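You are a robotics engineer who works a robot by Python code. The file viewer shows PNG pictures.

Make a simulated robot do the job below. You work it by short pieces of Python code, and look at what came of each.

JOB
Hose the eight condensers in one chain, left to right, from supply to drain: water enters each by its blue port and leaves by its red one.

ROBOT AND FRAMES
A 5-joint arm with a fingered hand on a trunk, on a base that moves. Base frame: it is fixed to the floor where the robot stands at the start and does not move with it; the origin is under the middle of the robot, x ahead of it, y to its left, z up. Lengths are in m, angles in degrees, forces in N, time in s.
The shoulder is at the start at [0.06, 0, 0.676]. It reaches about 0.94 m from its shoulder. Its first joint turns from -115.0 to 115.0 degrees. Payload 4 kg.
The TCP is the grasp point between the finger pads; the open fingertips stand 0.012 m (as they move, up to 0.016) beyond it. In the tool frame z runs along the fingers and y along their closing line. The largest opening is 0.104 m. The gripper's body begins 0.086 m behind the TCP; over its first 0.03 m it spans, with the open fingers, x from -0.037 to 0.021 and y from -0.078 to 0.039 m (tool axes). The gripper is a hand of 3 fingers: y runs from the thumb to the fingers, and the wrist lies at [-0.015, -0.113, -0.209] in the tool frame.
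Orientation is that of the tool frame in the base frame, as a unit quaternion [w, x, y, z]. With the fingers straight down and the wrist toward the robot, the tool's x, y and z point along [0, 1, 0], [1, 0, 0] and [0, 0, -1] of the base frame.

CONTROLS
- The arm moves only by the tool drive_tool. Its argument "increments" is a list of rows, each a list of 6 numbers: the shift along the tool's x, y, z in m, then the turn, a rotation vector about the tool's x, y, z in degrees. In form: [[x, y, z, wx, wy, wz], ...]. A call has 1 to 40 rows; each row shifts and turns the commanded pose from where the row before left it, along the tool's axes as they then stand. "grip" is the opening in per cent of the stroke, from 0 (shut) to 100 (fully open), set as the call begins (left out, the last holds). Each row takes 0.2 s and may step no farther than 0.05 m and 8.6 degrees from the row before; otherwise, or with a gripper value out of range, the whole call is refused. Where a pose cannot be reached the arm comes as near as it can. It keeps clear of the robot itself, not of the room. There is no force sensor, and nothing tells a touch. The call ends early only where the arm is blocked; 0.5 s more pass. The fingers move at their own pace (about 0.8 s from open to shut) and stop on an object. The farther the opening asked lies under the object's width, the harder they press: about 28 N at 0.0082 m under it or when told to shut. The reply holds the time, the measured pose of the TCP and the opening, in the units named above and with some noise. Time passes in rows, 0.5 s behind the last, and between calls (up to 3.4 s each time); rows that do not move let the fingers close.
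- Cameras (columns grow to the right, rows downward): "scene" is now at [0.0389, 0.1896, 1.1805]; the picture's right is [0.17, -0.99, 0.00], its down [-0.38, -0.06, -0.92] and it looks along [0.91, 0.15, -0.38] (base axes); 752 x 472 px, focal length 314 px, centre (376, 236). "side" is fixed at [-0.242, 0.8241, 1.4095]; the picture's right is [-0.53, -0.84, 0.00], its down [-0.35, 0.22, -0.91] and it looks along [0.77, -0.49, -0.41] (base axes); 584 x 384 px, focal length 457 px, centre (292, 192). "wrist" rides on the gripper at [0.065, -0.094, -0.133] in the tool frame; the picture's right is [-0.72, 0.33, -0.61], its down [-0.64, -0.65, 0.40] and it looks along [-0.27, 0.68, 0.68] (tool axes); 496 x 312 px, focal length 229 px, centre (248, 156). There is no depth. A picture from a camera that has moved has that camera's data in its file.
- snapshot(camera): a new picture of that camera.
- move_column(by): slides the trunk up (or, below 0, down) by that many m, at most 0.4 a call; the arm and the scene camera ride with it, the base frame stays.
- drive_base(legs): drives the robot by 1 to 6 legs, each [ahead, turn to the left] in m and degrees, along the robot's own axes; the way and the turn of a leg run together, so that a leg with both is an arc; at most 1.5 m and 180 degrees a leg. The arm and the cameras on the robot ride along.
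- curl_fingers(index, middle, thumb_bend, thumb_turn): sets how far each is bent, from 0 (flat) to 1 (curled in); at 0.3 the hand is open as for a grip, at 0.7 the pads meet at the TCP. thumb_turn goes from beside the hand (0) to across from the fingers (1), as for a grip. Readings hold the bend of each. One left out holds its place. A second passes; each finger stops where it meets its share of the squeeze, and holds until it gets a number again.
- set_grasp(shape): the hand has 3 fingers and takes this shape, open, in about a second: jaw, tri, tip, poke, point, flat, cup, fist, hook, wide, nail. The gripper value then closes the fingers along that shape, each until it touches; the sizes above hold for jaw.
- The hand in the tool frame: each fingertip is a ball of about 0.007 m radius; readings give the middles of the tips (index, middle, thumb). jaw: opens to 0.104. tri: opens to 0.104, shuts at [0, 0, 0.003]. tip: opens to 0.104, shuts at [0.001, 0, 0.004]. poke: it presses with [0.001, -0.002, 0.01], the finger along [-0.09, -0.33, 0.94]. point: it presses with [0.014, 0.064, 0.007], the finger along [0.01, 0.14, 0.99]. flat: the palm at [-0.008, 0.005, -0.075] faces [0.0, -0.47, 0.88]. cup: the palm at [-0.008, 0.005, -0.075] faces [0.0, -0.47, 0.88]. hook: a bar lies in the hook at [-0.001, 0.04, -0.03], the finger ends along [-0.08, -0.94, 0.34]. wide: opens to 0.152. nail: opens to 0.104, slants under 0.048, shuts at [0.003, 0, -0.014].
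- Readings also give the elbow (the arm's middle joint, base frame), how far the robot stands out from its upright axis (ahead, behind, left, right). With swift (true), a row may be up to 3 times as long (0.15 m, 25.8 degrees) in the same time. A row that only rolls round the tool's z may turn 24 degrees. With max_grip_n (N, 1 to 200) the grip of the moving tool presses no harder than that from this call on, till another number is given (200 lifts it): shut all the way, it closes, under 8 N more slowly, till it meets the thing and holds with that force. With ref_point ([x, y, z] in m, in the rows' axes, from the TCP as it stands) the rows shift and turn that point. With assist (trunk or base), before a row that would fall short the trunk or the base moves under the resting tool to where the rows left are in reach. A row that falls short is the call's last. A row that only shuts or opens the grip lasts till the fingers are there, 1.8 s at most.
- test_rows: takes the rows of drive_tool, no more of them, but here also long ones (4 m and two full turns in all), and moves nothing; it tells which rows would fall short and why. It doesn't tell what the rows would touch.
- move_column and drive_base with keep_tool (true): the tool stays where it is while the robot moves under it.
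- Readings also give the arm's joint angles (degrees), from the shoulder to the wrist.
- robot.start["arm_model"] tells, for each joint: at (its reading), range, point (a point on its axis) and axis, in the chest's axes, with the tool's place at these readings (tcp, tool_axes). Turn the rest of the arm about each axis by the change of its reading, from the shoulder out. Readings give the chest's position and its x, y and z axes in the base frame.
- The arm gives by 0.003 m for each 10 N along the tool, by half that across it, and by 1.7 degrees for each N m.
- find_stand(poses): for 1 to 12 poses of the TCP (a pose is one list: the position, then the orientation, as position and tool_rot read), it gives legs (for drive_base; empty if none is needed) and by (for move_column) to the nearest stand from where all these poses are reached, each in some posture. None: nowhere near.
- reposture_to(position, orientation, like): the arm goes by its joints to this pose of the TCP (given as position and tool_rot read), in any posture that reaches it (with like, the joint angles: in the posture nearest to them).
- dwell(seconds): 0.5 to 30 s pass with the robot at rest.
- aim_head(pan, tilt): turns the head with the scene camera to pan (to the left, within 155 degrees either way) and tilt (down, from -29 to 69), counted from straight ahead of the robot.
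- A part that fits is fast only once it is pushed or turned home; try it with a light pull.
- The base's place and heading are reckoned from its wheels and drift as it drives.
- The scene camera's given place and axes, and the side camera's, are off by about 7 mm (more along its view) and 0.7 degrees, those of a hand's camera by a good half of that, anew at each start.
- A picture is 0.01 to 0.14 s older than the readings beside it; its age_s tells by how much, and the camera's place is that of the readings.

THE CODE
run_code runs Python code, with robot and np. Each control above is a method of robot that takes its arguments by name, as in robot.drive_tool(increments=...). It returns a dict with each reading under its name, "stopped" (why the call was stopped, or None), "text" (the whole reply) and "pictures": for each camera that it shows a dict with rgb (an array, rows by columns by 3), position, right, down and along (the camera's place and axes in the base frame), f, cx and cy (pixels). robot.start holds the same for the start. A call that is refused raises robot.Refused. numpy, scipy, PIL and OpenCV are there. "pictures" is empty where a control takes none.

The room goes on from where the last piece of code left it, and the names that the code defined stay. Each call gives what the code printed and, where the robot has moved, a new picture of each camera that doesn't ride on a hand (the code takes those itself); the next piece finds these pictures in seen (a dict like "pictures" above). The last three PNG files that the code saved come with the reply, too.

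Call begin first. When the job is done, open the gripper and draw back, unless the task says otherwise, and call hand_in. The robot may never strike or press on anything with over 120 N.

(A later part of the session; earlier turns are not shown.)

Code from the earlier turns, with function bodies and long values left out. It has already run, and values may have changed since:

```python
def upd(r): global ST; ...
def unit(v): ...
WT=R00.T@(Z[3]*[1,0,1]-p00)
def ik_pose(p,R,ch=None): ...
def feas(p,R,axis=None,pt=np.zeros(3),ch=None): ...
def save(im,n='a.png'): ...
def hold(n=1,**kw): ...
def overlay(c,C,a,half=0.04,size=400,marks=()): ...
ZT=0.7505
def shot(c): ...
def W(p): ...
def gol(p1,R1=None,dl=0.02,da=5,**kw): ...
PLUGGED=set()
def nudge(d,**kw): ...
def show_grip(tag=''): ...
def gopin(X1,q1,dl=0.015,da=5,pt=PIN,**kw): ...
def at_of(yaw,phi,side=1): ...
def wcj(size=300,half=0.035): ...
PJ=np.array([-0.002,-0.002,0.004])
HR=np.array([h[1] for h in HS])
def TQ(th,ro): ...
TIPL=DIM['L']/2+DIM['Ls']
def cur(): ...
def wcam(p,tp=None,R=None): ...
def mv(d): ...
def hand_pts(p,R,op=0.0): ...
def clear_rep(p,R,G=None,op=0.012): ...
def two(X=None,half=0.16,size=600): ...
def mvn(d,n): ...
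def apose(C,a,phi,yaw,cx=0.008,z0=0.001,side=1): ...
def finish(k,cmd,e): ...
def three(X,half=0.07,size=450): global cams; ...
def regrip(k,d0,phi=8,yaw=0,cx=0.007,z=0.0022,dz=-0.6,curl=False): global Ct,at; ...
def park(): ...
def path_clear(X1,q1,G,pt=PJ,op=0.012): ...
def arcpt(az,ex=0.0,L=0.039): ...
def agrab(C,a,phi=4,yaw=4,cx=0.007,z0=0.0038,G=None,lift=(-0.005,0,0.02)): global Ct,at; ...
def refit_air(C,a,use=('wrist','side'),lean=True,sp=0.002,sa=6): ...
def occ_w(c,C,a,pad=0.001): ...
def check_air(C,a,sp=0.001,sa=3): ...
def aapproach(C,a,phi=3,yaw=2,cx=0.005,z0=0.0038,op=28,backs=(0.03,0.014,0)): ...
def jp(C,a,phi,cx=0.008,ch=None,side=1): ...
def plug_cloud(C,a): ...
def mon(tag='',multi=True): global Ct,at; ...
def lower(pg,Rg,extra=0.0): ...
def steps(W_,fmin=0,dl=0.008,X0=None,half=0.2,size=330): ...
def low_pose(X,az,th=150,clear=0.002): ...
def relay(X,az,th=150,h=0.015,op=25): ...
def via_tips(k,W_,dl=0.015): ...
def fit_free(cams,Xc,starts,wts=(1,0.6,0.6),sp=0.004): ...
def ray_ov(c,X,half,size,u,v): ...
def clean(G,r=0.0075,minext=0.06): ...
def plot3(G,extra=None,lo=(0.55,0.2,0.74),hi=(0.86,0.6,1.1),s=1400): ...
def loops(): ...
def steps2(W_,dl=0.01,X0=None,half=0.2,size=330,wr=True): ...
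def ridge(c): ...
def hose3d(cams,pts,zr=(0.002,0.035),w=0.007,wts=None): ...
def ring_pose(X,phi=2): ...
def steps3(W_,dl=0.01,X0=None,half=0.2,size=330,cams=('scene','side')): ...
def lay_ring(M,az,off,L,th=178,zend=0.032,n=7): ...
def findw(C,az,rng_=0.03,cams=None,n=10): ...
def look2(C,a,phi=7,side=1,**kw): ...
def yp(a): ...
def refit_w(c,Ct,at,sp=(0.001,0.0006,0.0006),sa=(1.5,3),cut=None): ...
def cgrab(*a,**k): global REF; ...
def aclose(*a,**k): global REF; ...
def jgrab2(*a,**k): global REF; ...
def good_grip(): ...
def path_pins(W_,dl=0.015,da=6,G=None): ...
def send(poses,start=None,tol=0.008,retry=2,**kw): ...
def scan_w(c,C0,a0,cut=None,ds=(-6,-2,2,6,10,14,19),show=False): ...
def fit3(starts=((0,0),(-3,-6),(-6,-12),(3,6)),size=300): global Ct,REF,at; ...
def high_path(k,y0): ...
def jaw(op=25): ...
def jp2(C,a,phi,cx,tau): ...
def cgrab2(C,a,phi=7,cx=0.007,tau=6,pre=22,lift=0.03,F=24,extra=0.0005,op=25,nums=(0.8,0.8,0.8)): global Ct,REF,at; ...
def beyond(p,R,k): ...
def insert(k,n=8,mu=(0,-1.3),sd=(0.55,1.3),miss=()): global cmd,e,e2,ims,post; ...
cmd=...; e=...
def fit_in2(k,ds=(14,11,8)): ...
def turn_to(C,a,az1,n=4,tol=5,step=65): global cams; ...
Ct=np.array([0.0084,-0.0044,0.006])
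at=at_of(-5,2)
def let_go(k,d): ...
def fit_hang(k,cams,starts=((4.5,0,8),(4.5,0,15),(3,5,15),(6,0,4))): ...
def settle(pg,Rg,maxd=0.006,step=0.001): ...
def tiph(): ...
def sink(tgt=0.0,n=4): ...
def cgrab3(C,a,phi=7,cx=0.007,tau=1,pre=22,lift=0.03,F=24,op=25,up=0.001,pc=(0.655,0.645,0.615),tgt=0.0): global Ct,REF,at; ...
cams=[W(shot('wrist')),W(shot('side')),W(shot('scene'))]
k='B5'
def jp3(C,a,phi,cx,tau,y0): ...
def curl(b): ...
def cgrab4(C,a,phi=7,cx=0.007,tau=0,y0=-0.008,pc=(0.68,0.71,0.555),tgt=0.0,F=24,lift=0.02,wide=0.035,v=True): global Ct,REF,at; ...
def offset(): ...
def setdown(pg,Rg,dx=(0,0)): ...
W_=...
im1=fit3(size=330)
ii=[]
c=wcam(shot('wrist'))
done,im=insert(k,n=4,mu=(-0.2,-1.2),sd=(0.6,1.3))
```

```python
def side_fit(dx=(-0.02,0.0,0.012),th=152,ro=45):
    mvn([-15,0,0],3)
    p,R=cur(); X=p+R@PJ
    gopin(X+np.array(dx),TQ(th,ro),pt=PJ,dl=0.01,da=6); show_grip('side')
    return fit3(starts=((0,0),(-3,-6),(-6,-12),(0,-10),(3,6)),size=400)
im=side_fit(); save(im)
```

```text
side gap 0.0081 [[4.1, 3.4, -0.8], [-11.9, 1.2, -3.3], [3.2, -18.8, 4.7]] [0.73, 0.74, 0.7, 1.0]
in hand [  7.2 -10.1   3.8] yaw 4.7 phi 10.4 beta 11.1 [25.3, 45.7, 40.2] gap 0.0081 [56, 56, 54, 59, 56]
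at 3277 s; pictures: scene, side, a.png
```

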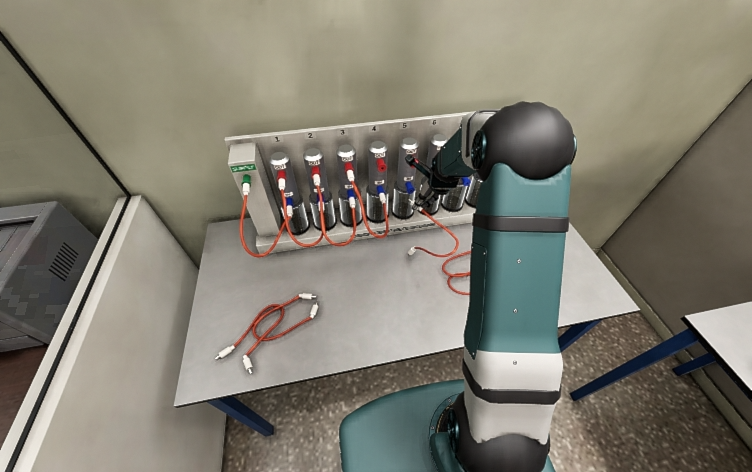

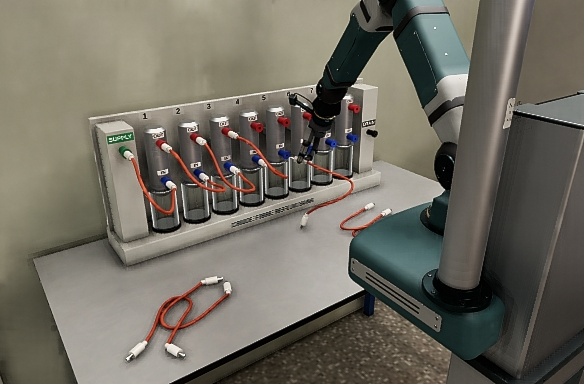

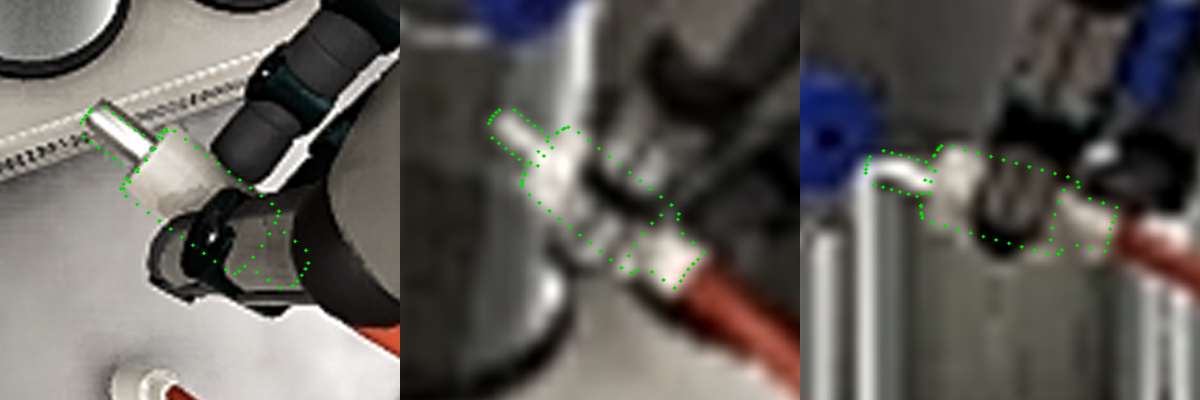

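```python
y,f=yp(at); Ct=np.array([0.0075,-0.0097,0.0035]); at=at_of(5.5,10.5)
via_tips(k,[(0.02,0.005,0.005),(0.013,0,0)])
done,im=insert(k,n=6,mu=(-0.2,-0.6),sd=(0.8,1.6),miss=[(-0.1,-1.7),(-0.2,-0.7),(-0.5,-0.3),(-0.4,-2.6)])
save(im)
```

```text
peck (np.float64(-0.2), np.float64(0.8)) from [-3.3  0.   1.2] rigid [1.4 1.3 0.5] seen [1.4 1.9 0.5] [ 1.3 -1.7] 25.5 0.0082
entered True
start rigid [1.4 1.3 0.5] seen [1.3 2.  0.5] [ 1.4 -2.2] 23.8 0.0082
cmd 4.3 rigid [3.4 1.1 0.7] seen [3.2 1.6 0.6] [ 1.4 -2.4] 22.6 0.0082
cmd 6.8 rigid [6.3 1.  0.7] seen [6.1 0.4 1. ] [ 1.  -1.5] 23.9 0.0081
cmd 9.3 rigid [7.4 0.9 1.1] seen [7.8 0.4 2.2] [0.8 0. ] 19.1 0.0081
cmd 11.3 rigid [8.1 0.8 0.7] seen [8.  0.7 1.1] [ 1.1 -1.4] 26.2 0.0081
cmd 13.3 rigid [8.1 0.1 0.1] seen [6.  0.3 0. ] [ 1.8 -3. ] 23.9 0.0077
cmd 15.3 rigid [11.1  0.   0. ] seen [11.3 -0.2  1.4] [0.8 0.1] 9.8 0.0077
cmd 17.3 rigid [12.2  0.4 -0.2] seen [11.8  1.   0.5] [ 1.4 -1.5] 10.9 0.0077
cmd 19.3 rigid [12.2  0.4 -0.2] seen [11.8  1.1  0.3] [ 1.6 -2. ] 10.1 0.0077
at 3289 s; pictures: scene, side, a.png
```

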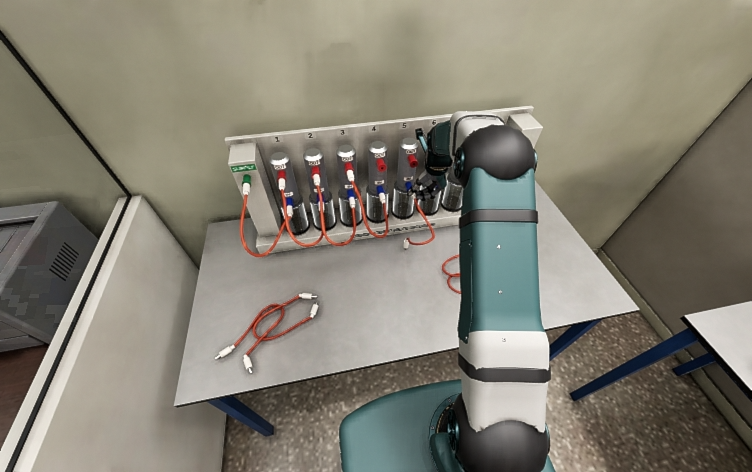

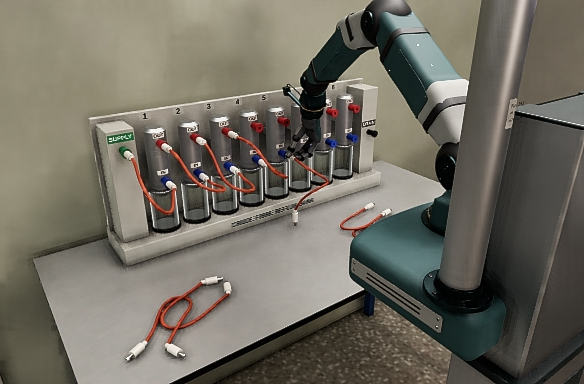

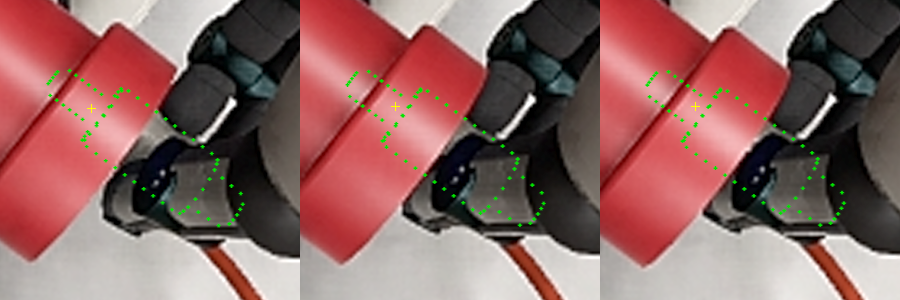

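```python
dep,im2=finish(k,cmd,e); print(dep)
save(im2)
```

```text
relaxed rigid [12.1  0.5 -0.2] seen [11.9  0.8  0.7] [ 1.2 -0.8] 10.7 0.0077
pull rigid [12.   0.5  0. ] seen [11.2  0.7  0.8] [ 1.1 -0.8] 10.9 0.0077
B5 tip [13.7 -0.1  1.3] ang [0.3 3.4] [59.1]
13.67086370360637
at 3295 s; pictures: scene, side, a.png
```

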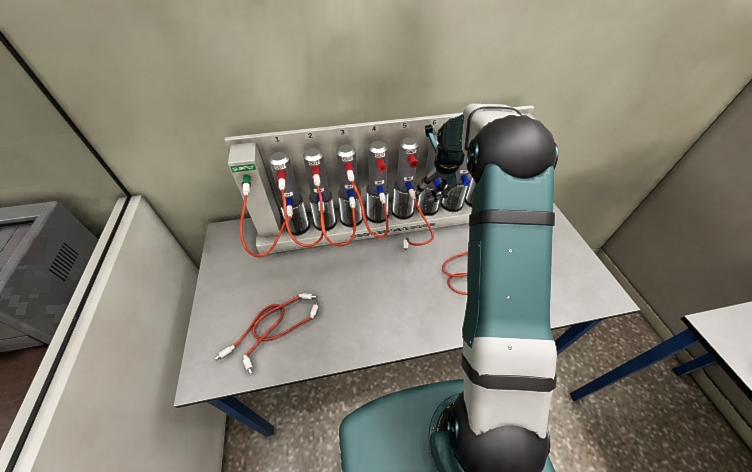

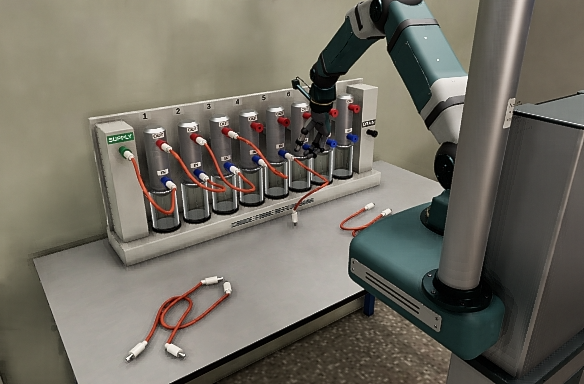

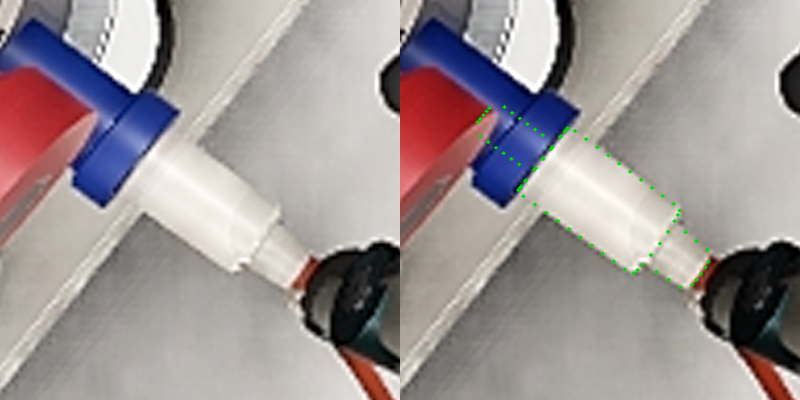

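```python
PLUGGED.add('B5')
mvn([-20,-10,45],4)
gopin([0.68,0.07,1.04],TQ(150,45),pt=PJ,dl=0.025,da=7)
gopin([0.61,0.07,0.96],TQ(140,20),pt=PJ,dl=0.025,da=7)
gopin([0.66,0.10,0.84],TQ(128,5),pt=PJ,dl=0.02,da=7); hold(1)
X0=np.array([0.78,0.17,0.78])
save(three(X0,0.08,500))
```

```text
at 3303 s; pictures: scene, side, a.png
```

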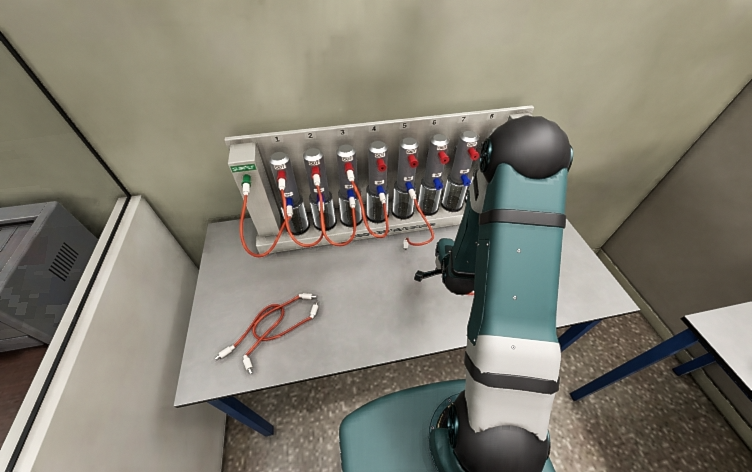

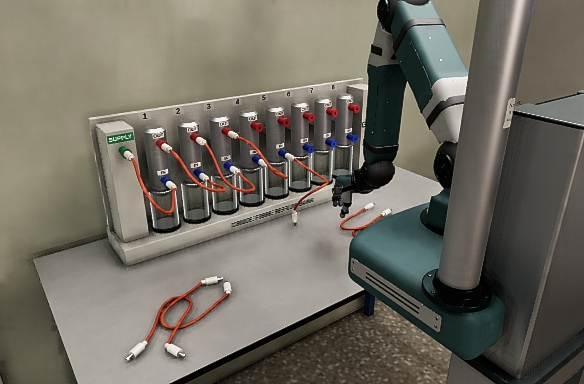

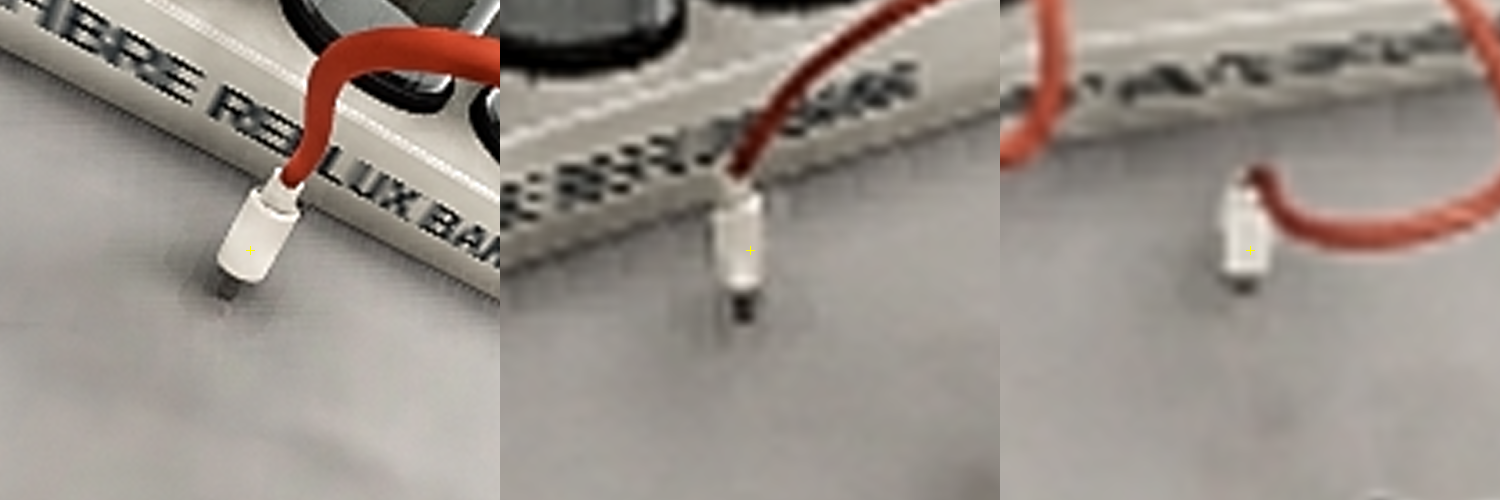

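```python
k='R4'
C,a,s=fit_free(cams,np.array([0.781,0.173,0.783]),[(180,-85),(90,-80),(0,-80)],sp=0.003)
im=np.hstack([overlay(c,C,a,0.05,400) for c in cams]); save(im)
print('tip above table',((C+a*TIPL)[2]-ZT)*1000)
for phi in (8,12,16):
    for yaw in (0,10,20,28):
        try:
            pg,Rg,qg,m=apose(C,a,phi,yaw,0.006,0.003)
        except Exception as ex: print(phi,yaw,'none'); continue
        Hh=hand_pts(pg,Rg,0.01); tb=(Hh[:,2]-HR-ZT)*1000
        print(phi,yaw,qg.round(0),'th %.0f'%qg[1:4].sum(),'m %.0f'%m,'hand %.0f cam %.0f'%(tb[:66].min(),tb[66:].min()),'wrist z %.0f'%(((pg+Rg@WT)[2]-ZT)*1000),clear_rep(pg,Rg,loops()))
```

```text
[0.7872 0.1696 0.7816] [-69.5 -87.9] [57.0, 38.3, 38.4]
[0.7873 0.1696 0.7815] [-69.3 -88. ] [57.0, 38.4, 38.2]
[0.7867 0.1696 0.7819] [-61.8 -87.6] [56.8, 37.9, 38.0]
tip above table 3.036702009553083
8 0 [  2.  77. 107. -88. -87.] th 96 m 27 hand 23 cam -33 wrist z 77 table -33 rack 47 hose 109
8 10 [  2.  74. 109. -81. -95.] th 102 m 34 hand 17 cam -14 wrist z 96 table -14 rack 47 hose 97
8 20 [   2.   71.  110.  -74. -104.] th 107 m 37 hand 10 cam 6 wrist z 113 table 6 rack 47 hose 87
8 28 [   2.   69.  111.  -68. -111.] th 112 m 36 hand 4 cam 22 wrist z 125 table 3 rack 48 hose 79
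12 0 [  2.  74. 109. -84. -85.] th 99 m 31 hand 23 cam -22 wrist z 92 table -22 rack 47 hose 99
12 10 [  2.  71. 110. -77. -93.] th 105 m 37 hand 19 cam -4 wrist z 110 table -4 rack 46 hose 88
12 20 [   2.   69.  111.  -69. -102.] th 111 m 36 hand 12 cam 16 wrist z 127 table 11 rack 47 hose 77
12 28 [   2.   67.  112.  -64. -109.] th 115 m 35 hand 7 cam 31 wrist z 138 table 6 rack 48 hose 68
16 0 [  2.  72. 110. -80. -82.] th 102 m 35 hand 23 cam -12 wrist z 106 table -12 rack 46 hose 89
16 10 [  2.  69. 111. -72. -91.] th 108 m 36 hand 19 cam 7 wrist z 124 table 7 rack 46 hose 77
16 20 [   2.   66.  112.  -65. -100.] th 114 m 35 hand 14 cam 26 wrist z 140 table 14 rack 46 hose 65
16 28 [   2.   65.  112.  -59. -107.] th 118 m 35 hand 9 cam 41 wrist z 151 table 8 rack 48 hose 58
at 3303 s; pictures: a.png
```

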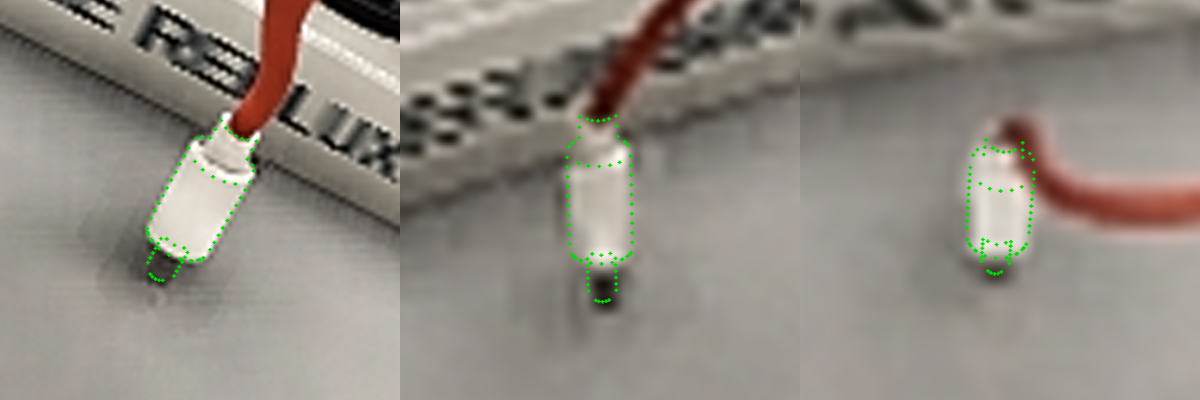

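```python
hold(1,grip=28)
W_=[((0.64,0.17,0.84),128,-20),((0.65,0.19,0.84),124,-60),((0.71,0.19,0.825),118,-90)]
P=path_pins(W_,dl=0.02,da=7,G=loops()); print('table',min((hand_pts(p,R,0.01)[:,2]-HR).min() for p,R in P)-ZT)
send(P)
C_,a_,ims=aapproach(C,a,phi=15,yaw=17,cx=0.006,z0=0.002,op=28)
save(np.vstack([np.hstack(ims[1:]),two(C,0.08,700)]))
```

```text
clear 37
table 0.05362016203813258
check d [-0.2  0.8 -1.9] [-122.6  -87.6] score 18 -> 57 of 51
check d [ 0.9 -1.4 -2.3] [-136.5  -87.3] score 8 -> 50 of 52
check d [ 0.1 -1.5 -2. ] [-136.1  -87.7] score 8 -> 44 of 49
in tool [7.3 0.7 5.4] [16.2 12.5] [  2.  68. 112. -68. -98.] perr [-0.5  0.3 -0.2]
at 3312 s; pictures: scene, side, a.png
```

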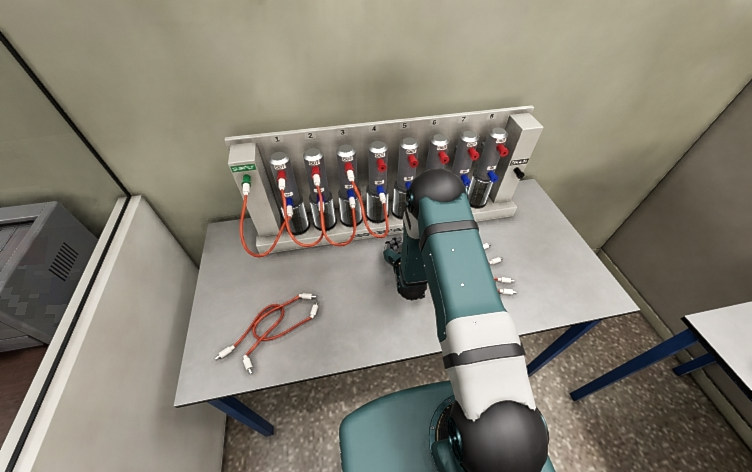

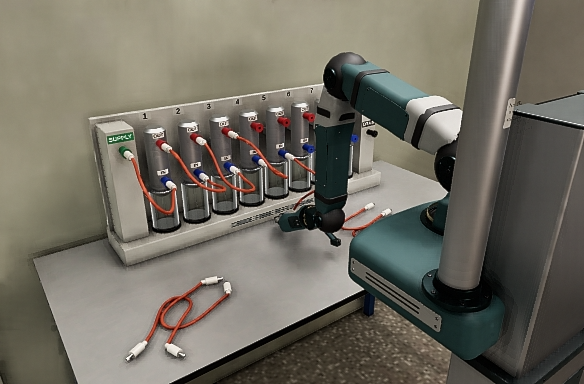

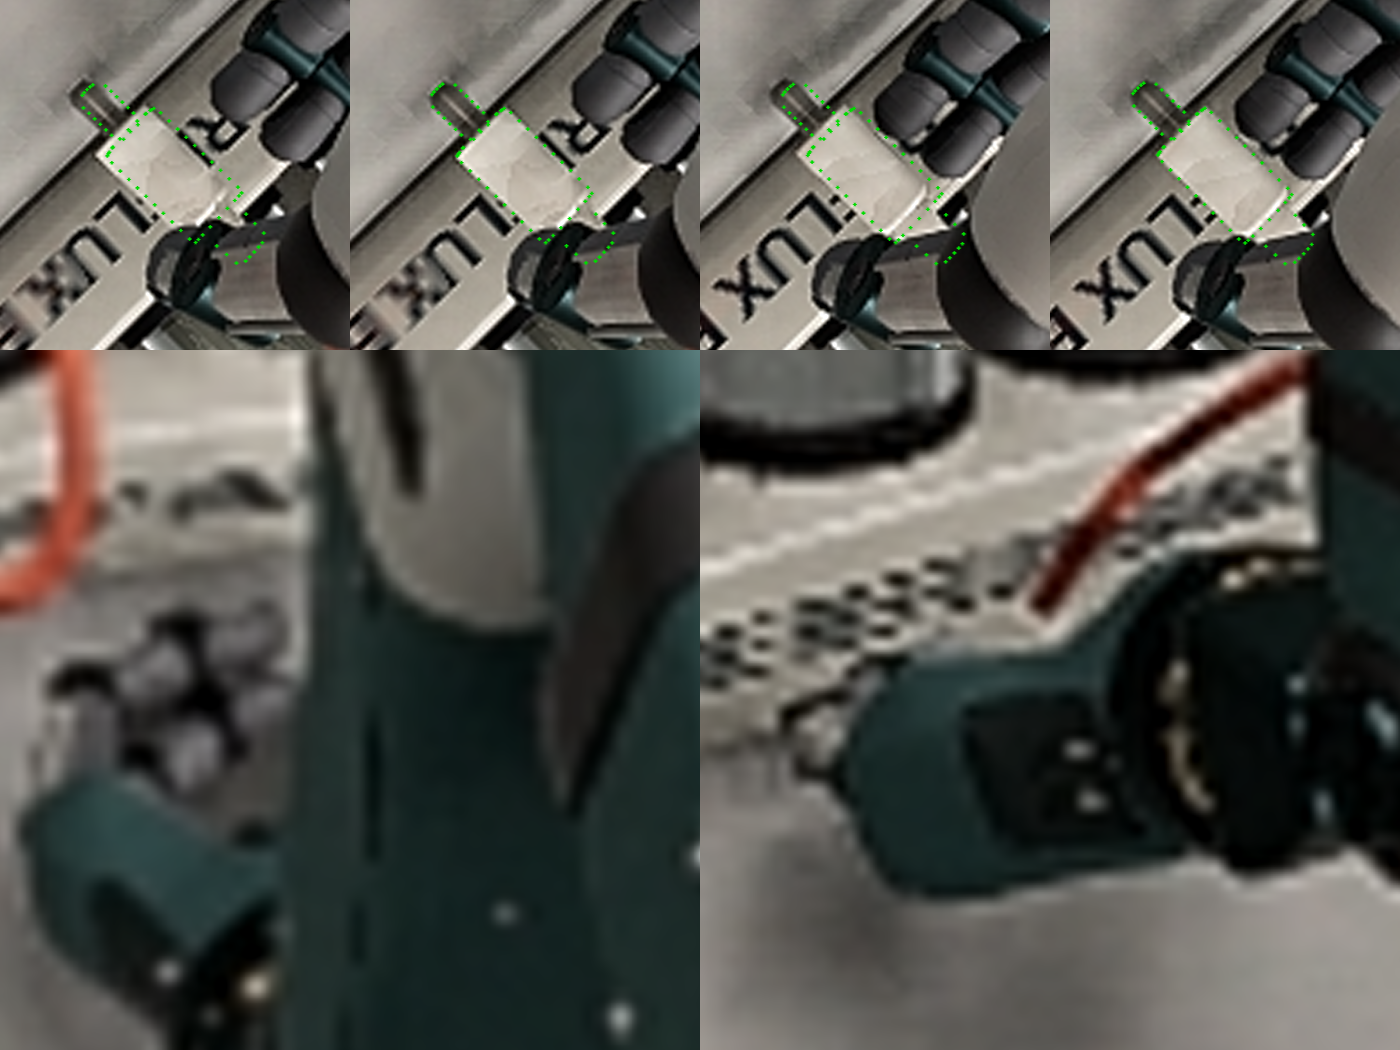

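```python
p,R=cur(); nudge(R@np.array([0.0008,0,0.0024])); hold(1)
ims=aclose(0.0055,12,8,z0=0.002,lift=(-0.008,0.003,0.02))
im=fit3(starts=((0,0),(-6,-6),(5,5))); print('offset %.1f'%offset())
save(np.hstack(ims+[im]))
```

```text
curl gap 0.0026 [[6.5, 9.0, 0.6], [-13.3, 8.6, -0.5], [6.4, -8.7, 1.8]] [0.71, 0.71, 0.68, 0.99]
shut C [ 8.  -0.6  4.3] yaw,phi [ 7.  16.1] tip [34.7  2.8 12. ] 17.7 gap 0.0026 [0.71, 0.71, 0.68, 0.99]
in hand [9.  0.5 4.8] yaw 4.6 phi 19.3 beta 18.2 [18.8, 0.5, 10.3] gap 0.0026 [22, 21, 21]
offset 2.7
at 3314 s; pictures: scene, side, a.png
```

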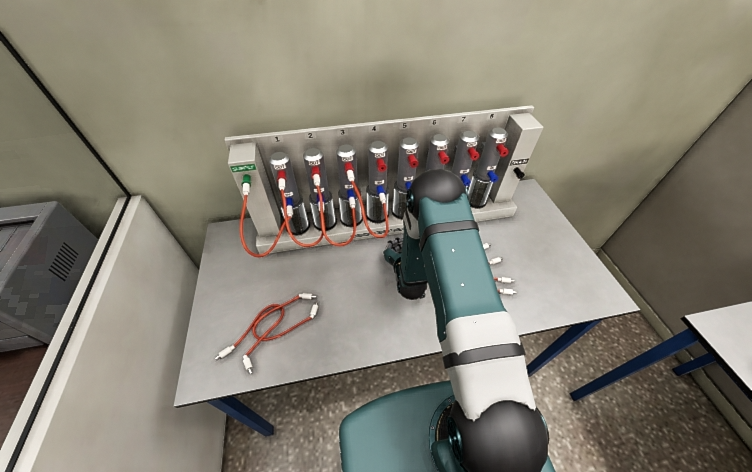

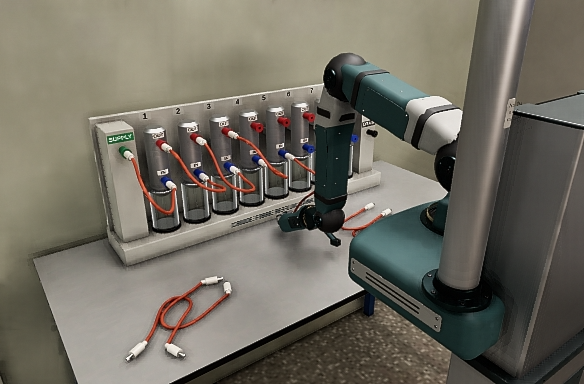

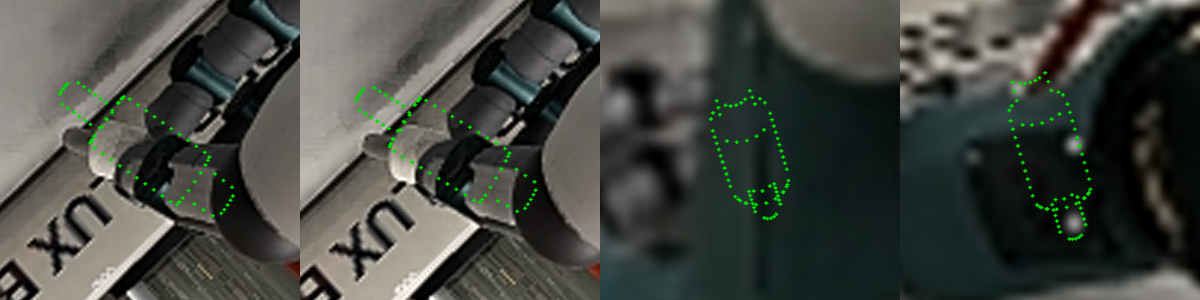

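```python
jaw(32)
p,R=cur(); pp,Rp=feas(p-R[:,2]*0.03+[0,0,0.003],R); gol(pp,Rp,dl=0.01); upd(robot.dwell(seconds=2))
im=three(C,0.07,450)
C,a,s=fit_free(cams[:1],C,[(180,-85),(90,-75),(0,-80)],sp=0.003)
save(np.hstack([im,overlay(cams[0],C,a,0.05,450)]))
```

```text
[0.7954 0.1644 0.779 ] [-42.7 -84.3] [63.1]
[0.7948 0.1643 0.7792] [-37.9 -85.1] [60.4]
[0.7954 0.1644 0.779 ] [-39.8 -84. ] [63.0]
at 3320 s; pictures: scene, side, a.png
```

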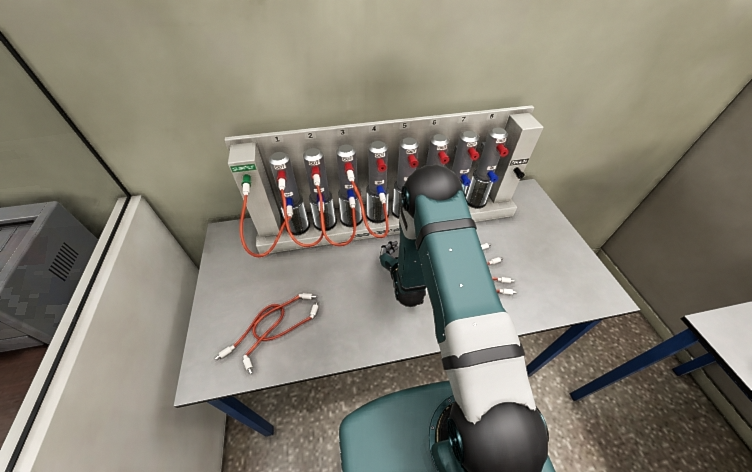

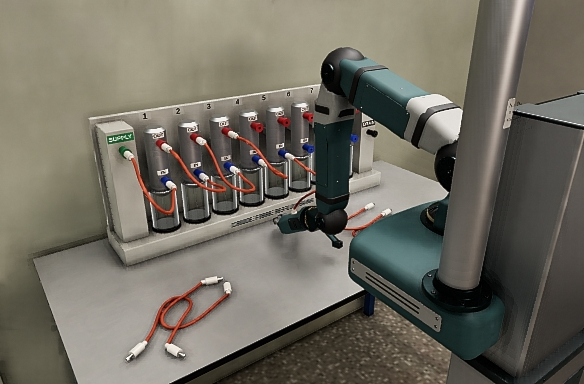

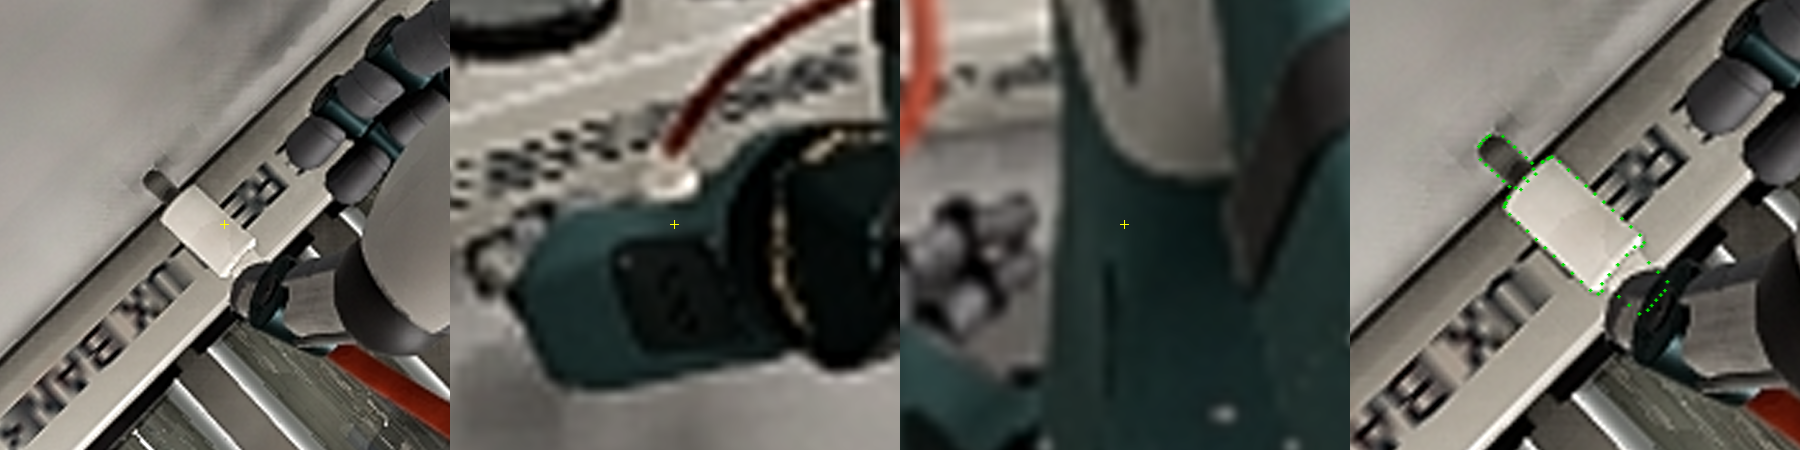

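```python
tg=unit([-0.4,-0.35,0.85]); X=C-a*0.0246+tg*0.015
pg,Rg,qg,m=apose(X,-tg,20,20,0.0,-0.002); print(qg.round(0),m,clear_rep(pg,Rg,loops()))
hold(1,grip=38,max_grip_n=12)
pp,Rp=feas(pg-Rg[:,2]*0.03,Rg); gopin(pp+Rp@PJ,ik_pose(pp,Rp)[0],pt=PJ,dl=0.01,da=6); i0=wcj(400,0.05)
gol(pg,Rg,dl=0.008); hold(1); i1=wcj(400,0.05)
hold(1,grip=0); hold(1); show_grip(); i2=wcj(400,0.05)
save(np.hstack([i0,i1,i2,overlay(W(shot('side')),X,None,0.07,400)]))
```

```text
[  4.  71. 111. -87. -71.] 28.24073053114151 table -3 rack 43 hose 75
 gap 0.0 [[5.4, 6.9, 5.0], [-9.9, -0.7, 2.4], [-0.7, -9.1, 3.7]] [0.68, 0.73, 0.7, 1.0]
at 3326 s; pictures: scene, side, a.png
```

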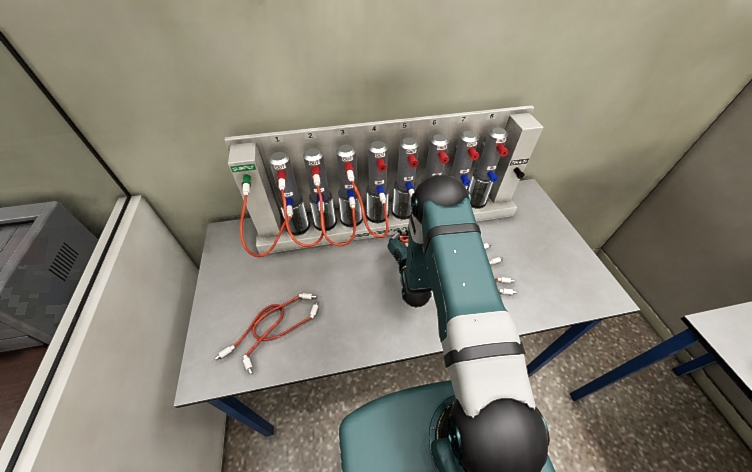

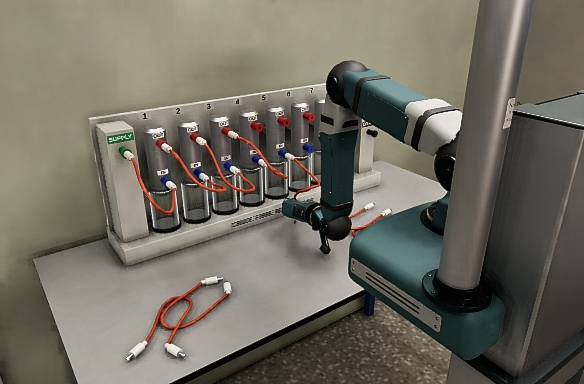

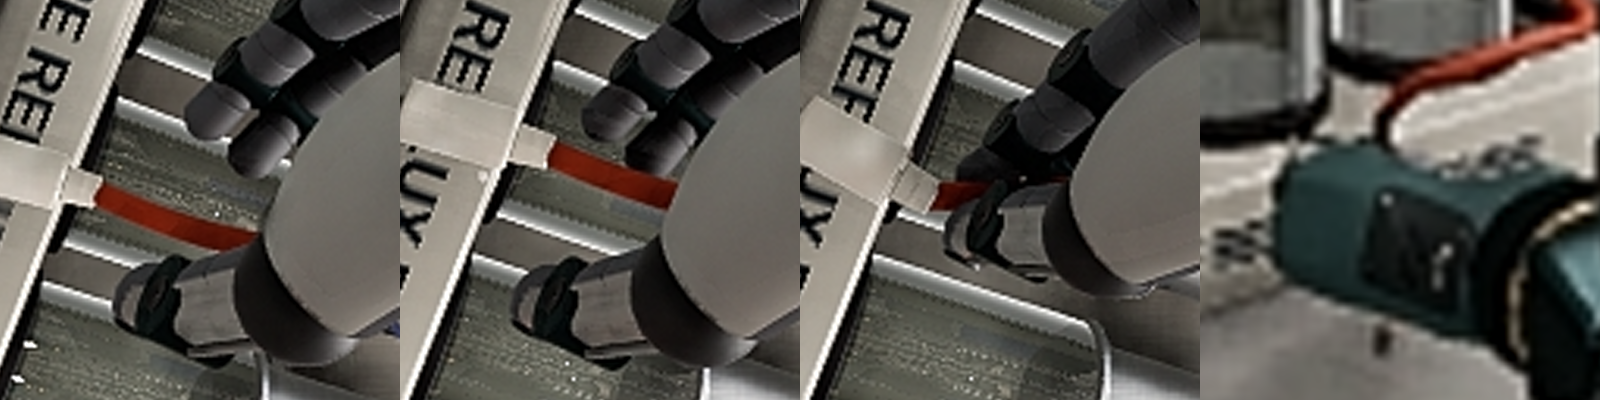

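```python
W_=[((0.775,0.165,0.84),112,-65),((0.70,0.20,0.835),126,-25),((0.635,0.22,0.815),136,0),((0.63,0.19,0.775),136,5),((0.66,0.16,0.762),138,8)]
P=path_pins(W_,G=loops()); print('table',[round(((hand_pts(p,R,0.0)[:,2]-HR).min()-ZT)*1000) for p,R in P[::4]])
save(steps2(W_,dl=0.01,X0=(0.70,0.17,0.83),half=0.17,size=330))
```

```text
clear 6
table [18, 76, 75, 70, 55, 15]
[0.775 0.165 0.84 ] gap 0.0 [[7.0, 5.0], [-1.0, 2.0], [-9.0, 4.0]]
STOP
at 3328 s; pictures: scene, side, a.png
```

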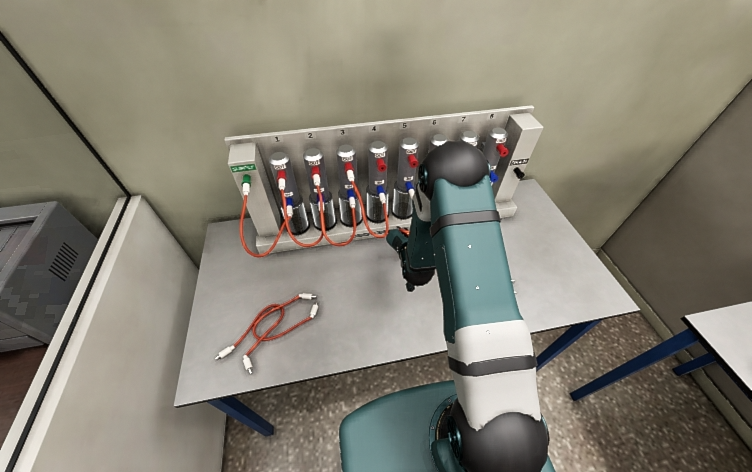

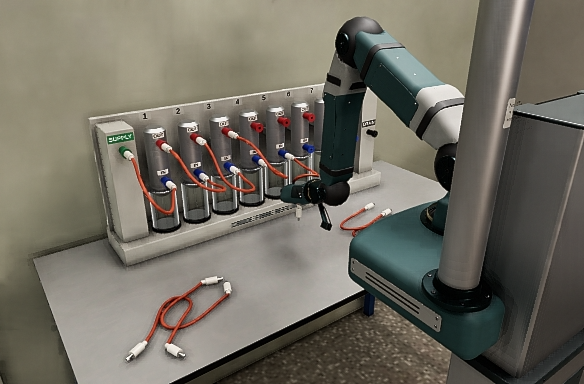

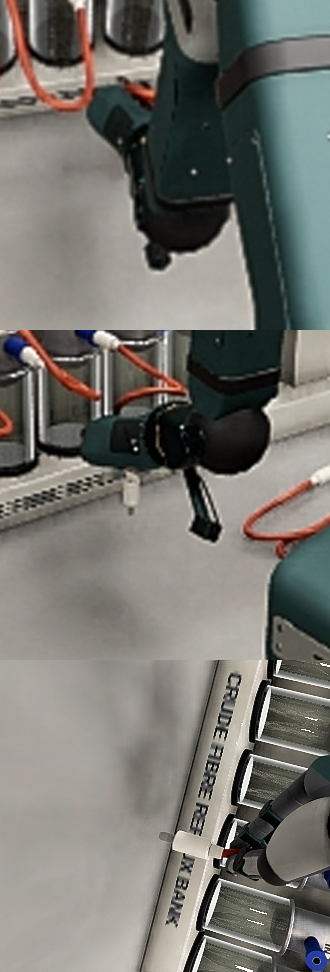

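```python
W_=[((0.69,0.18,0.83),126,-25),((0.63,0.21,0.815),136,0),((0.63,0.18,0.775),136,5),((0.66,0.15,0.762),138,8)]
P=path_pins(W_,G=loops())
save(steps3(W_,dl=0.01,X0=(0.70,0.17,0.83),half=0.17,size=400))
```

```text
clear 16
at 3336 s; pictures: scene, side, a.png
```

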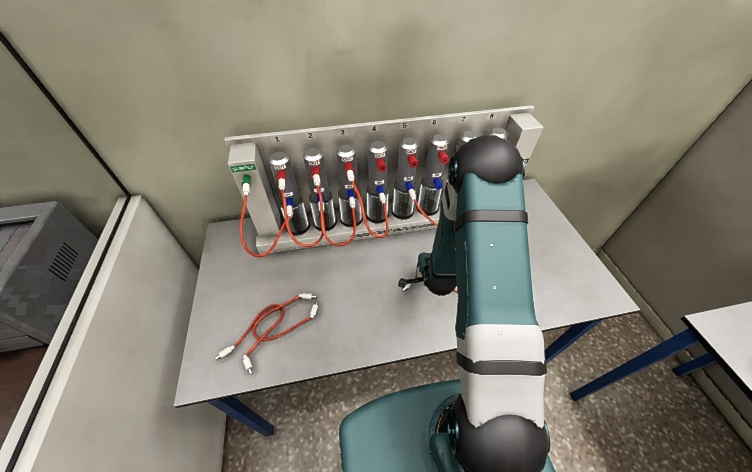

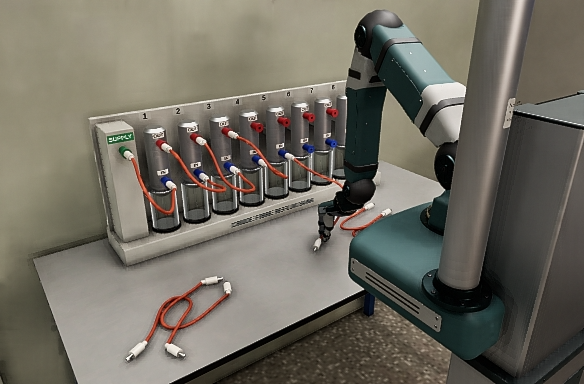

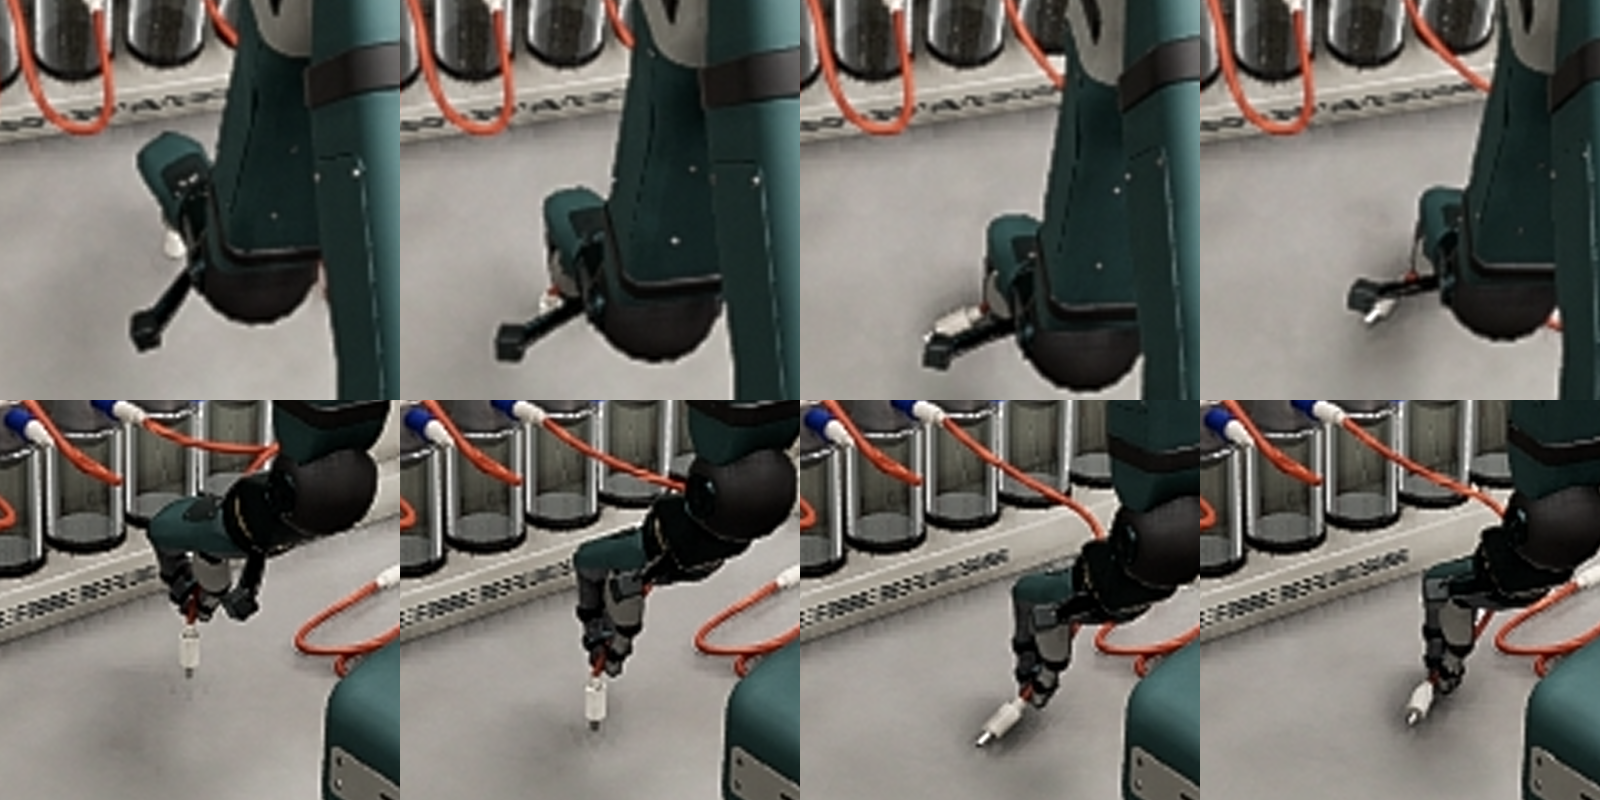

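```python
gopin([0.63,0.125,0.761],TQ(138,8),pt=PJ,dl=0.008,da=5); upd(robot.dwell(seconds=2))
hold(2,grip=40); hold(1); i0=wcj(400,0.06)
p,R=cur(); gol(p+[-0.012,0.008,0.035],R,dl=0.01); gopin([0.59,0.14,0.83],TQ(136,5),pt=PJ,dl=0.015,da=6); hold(1)
save(np.vstack([np.hstack([i0,three(np.array([0.67,0.16,0.77]),0.1,400)]),two(np.array([0.70,0.16,0.83]),0.17,800)]))
```

```text
at 3345 s; pictures: scene, side, a.png
```

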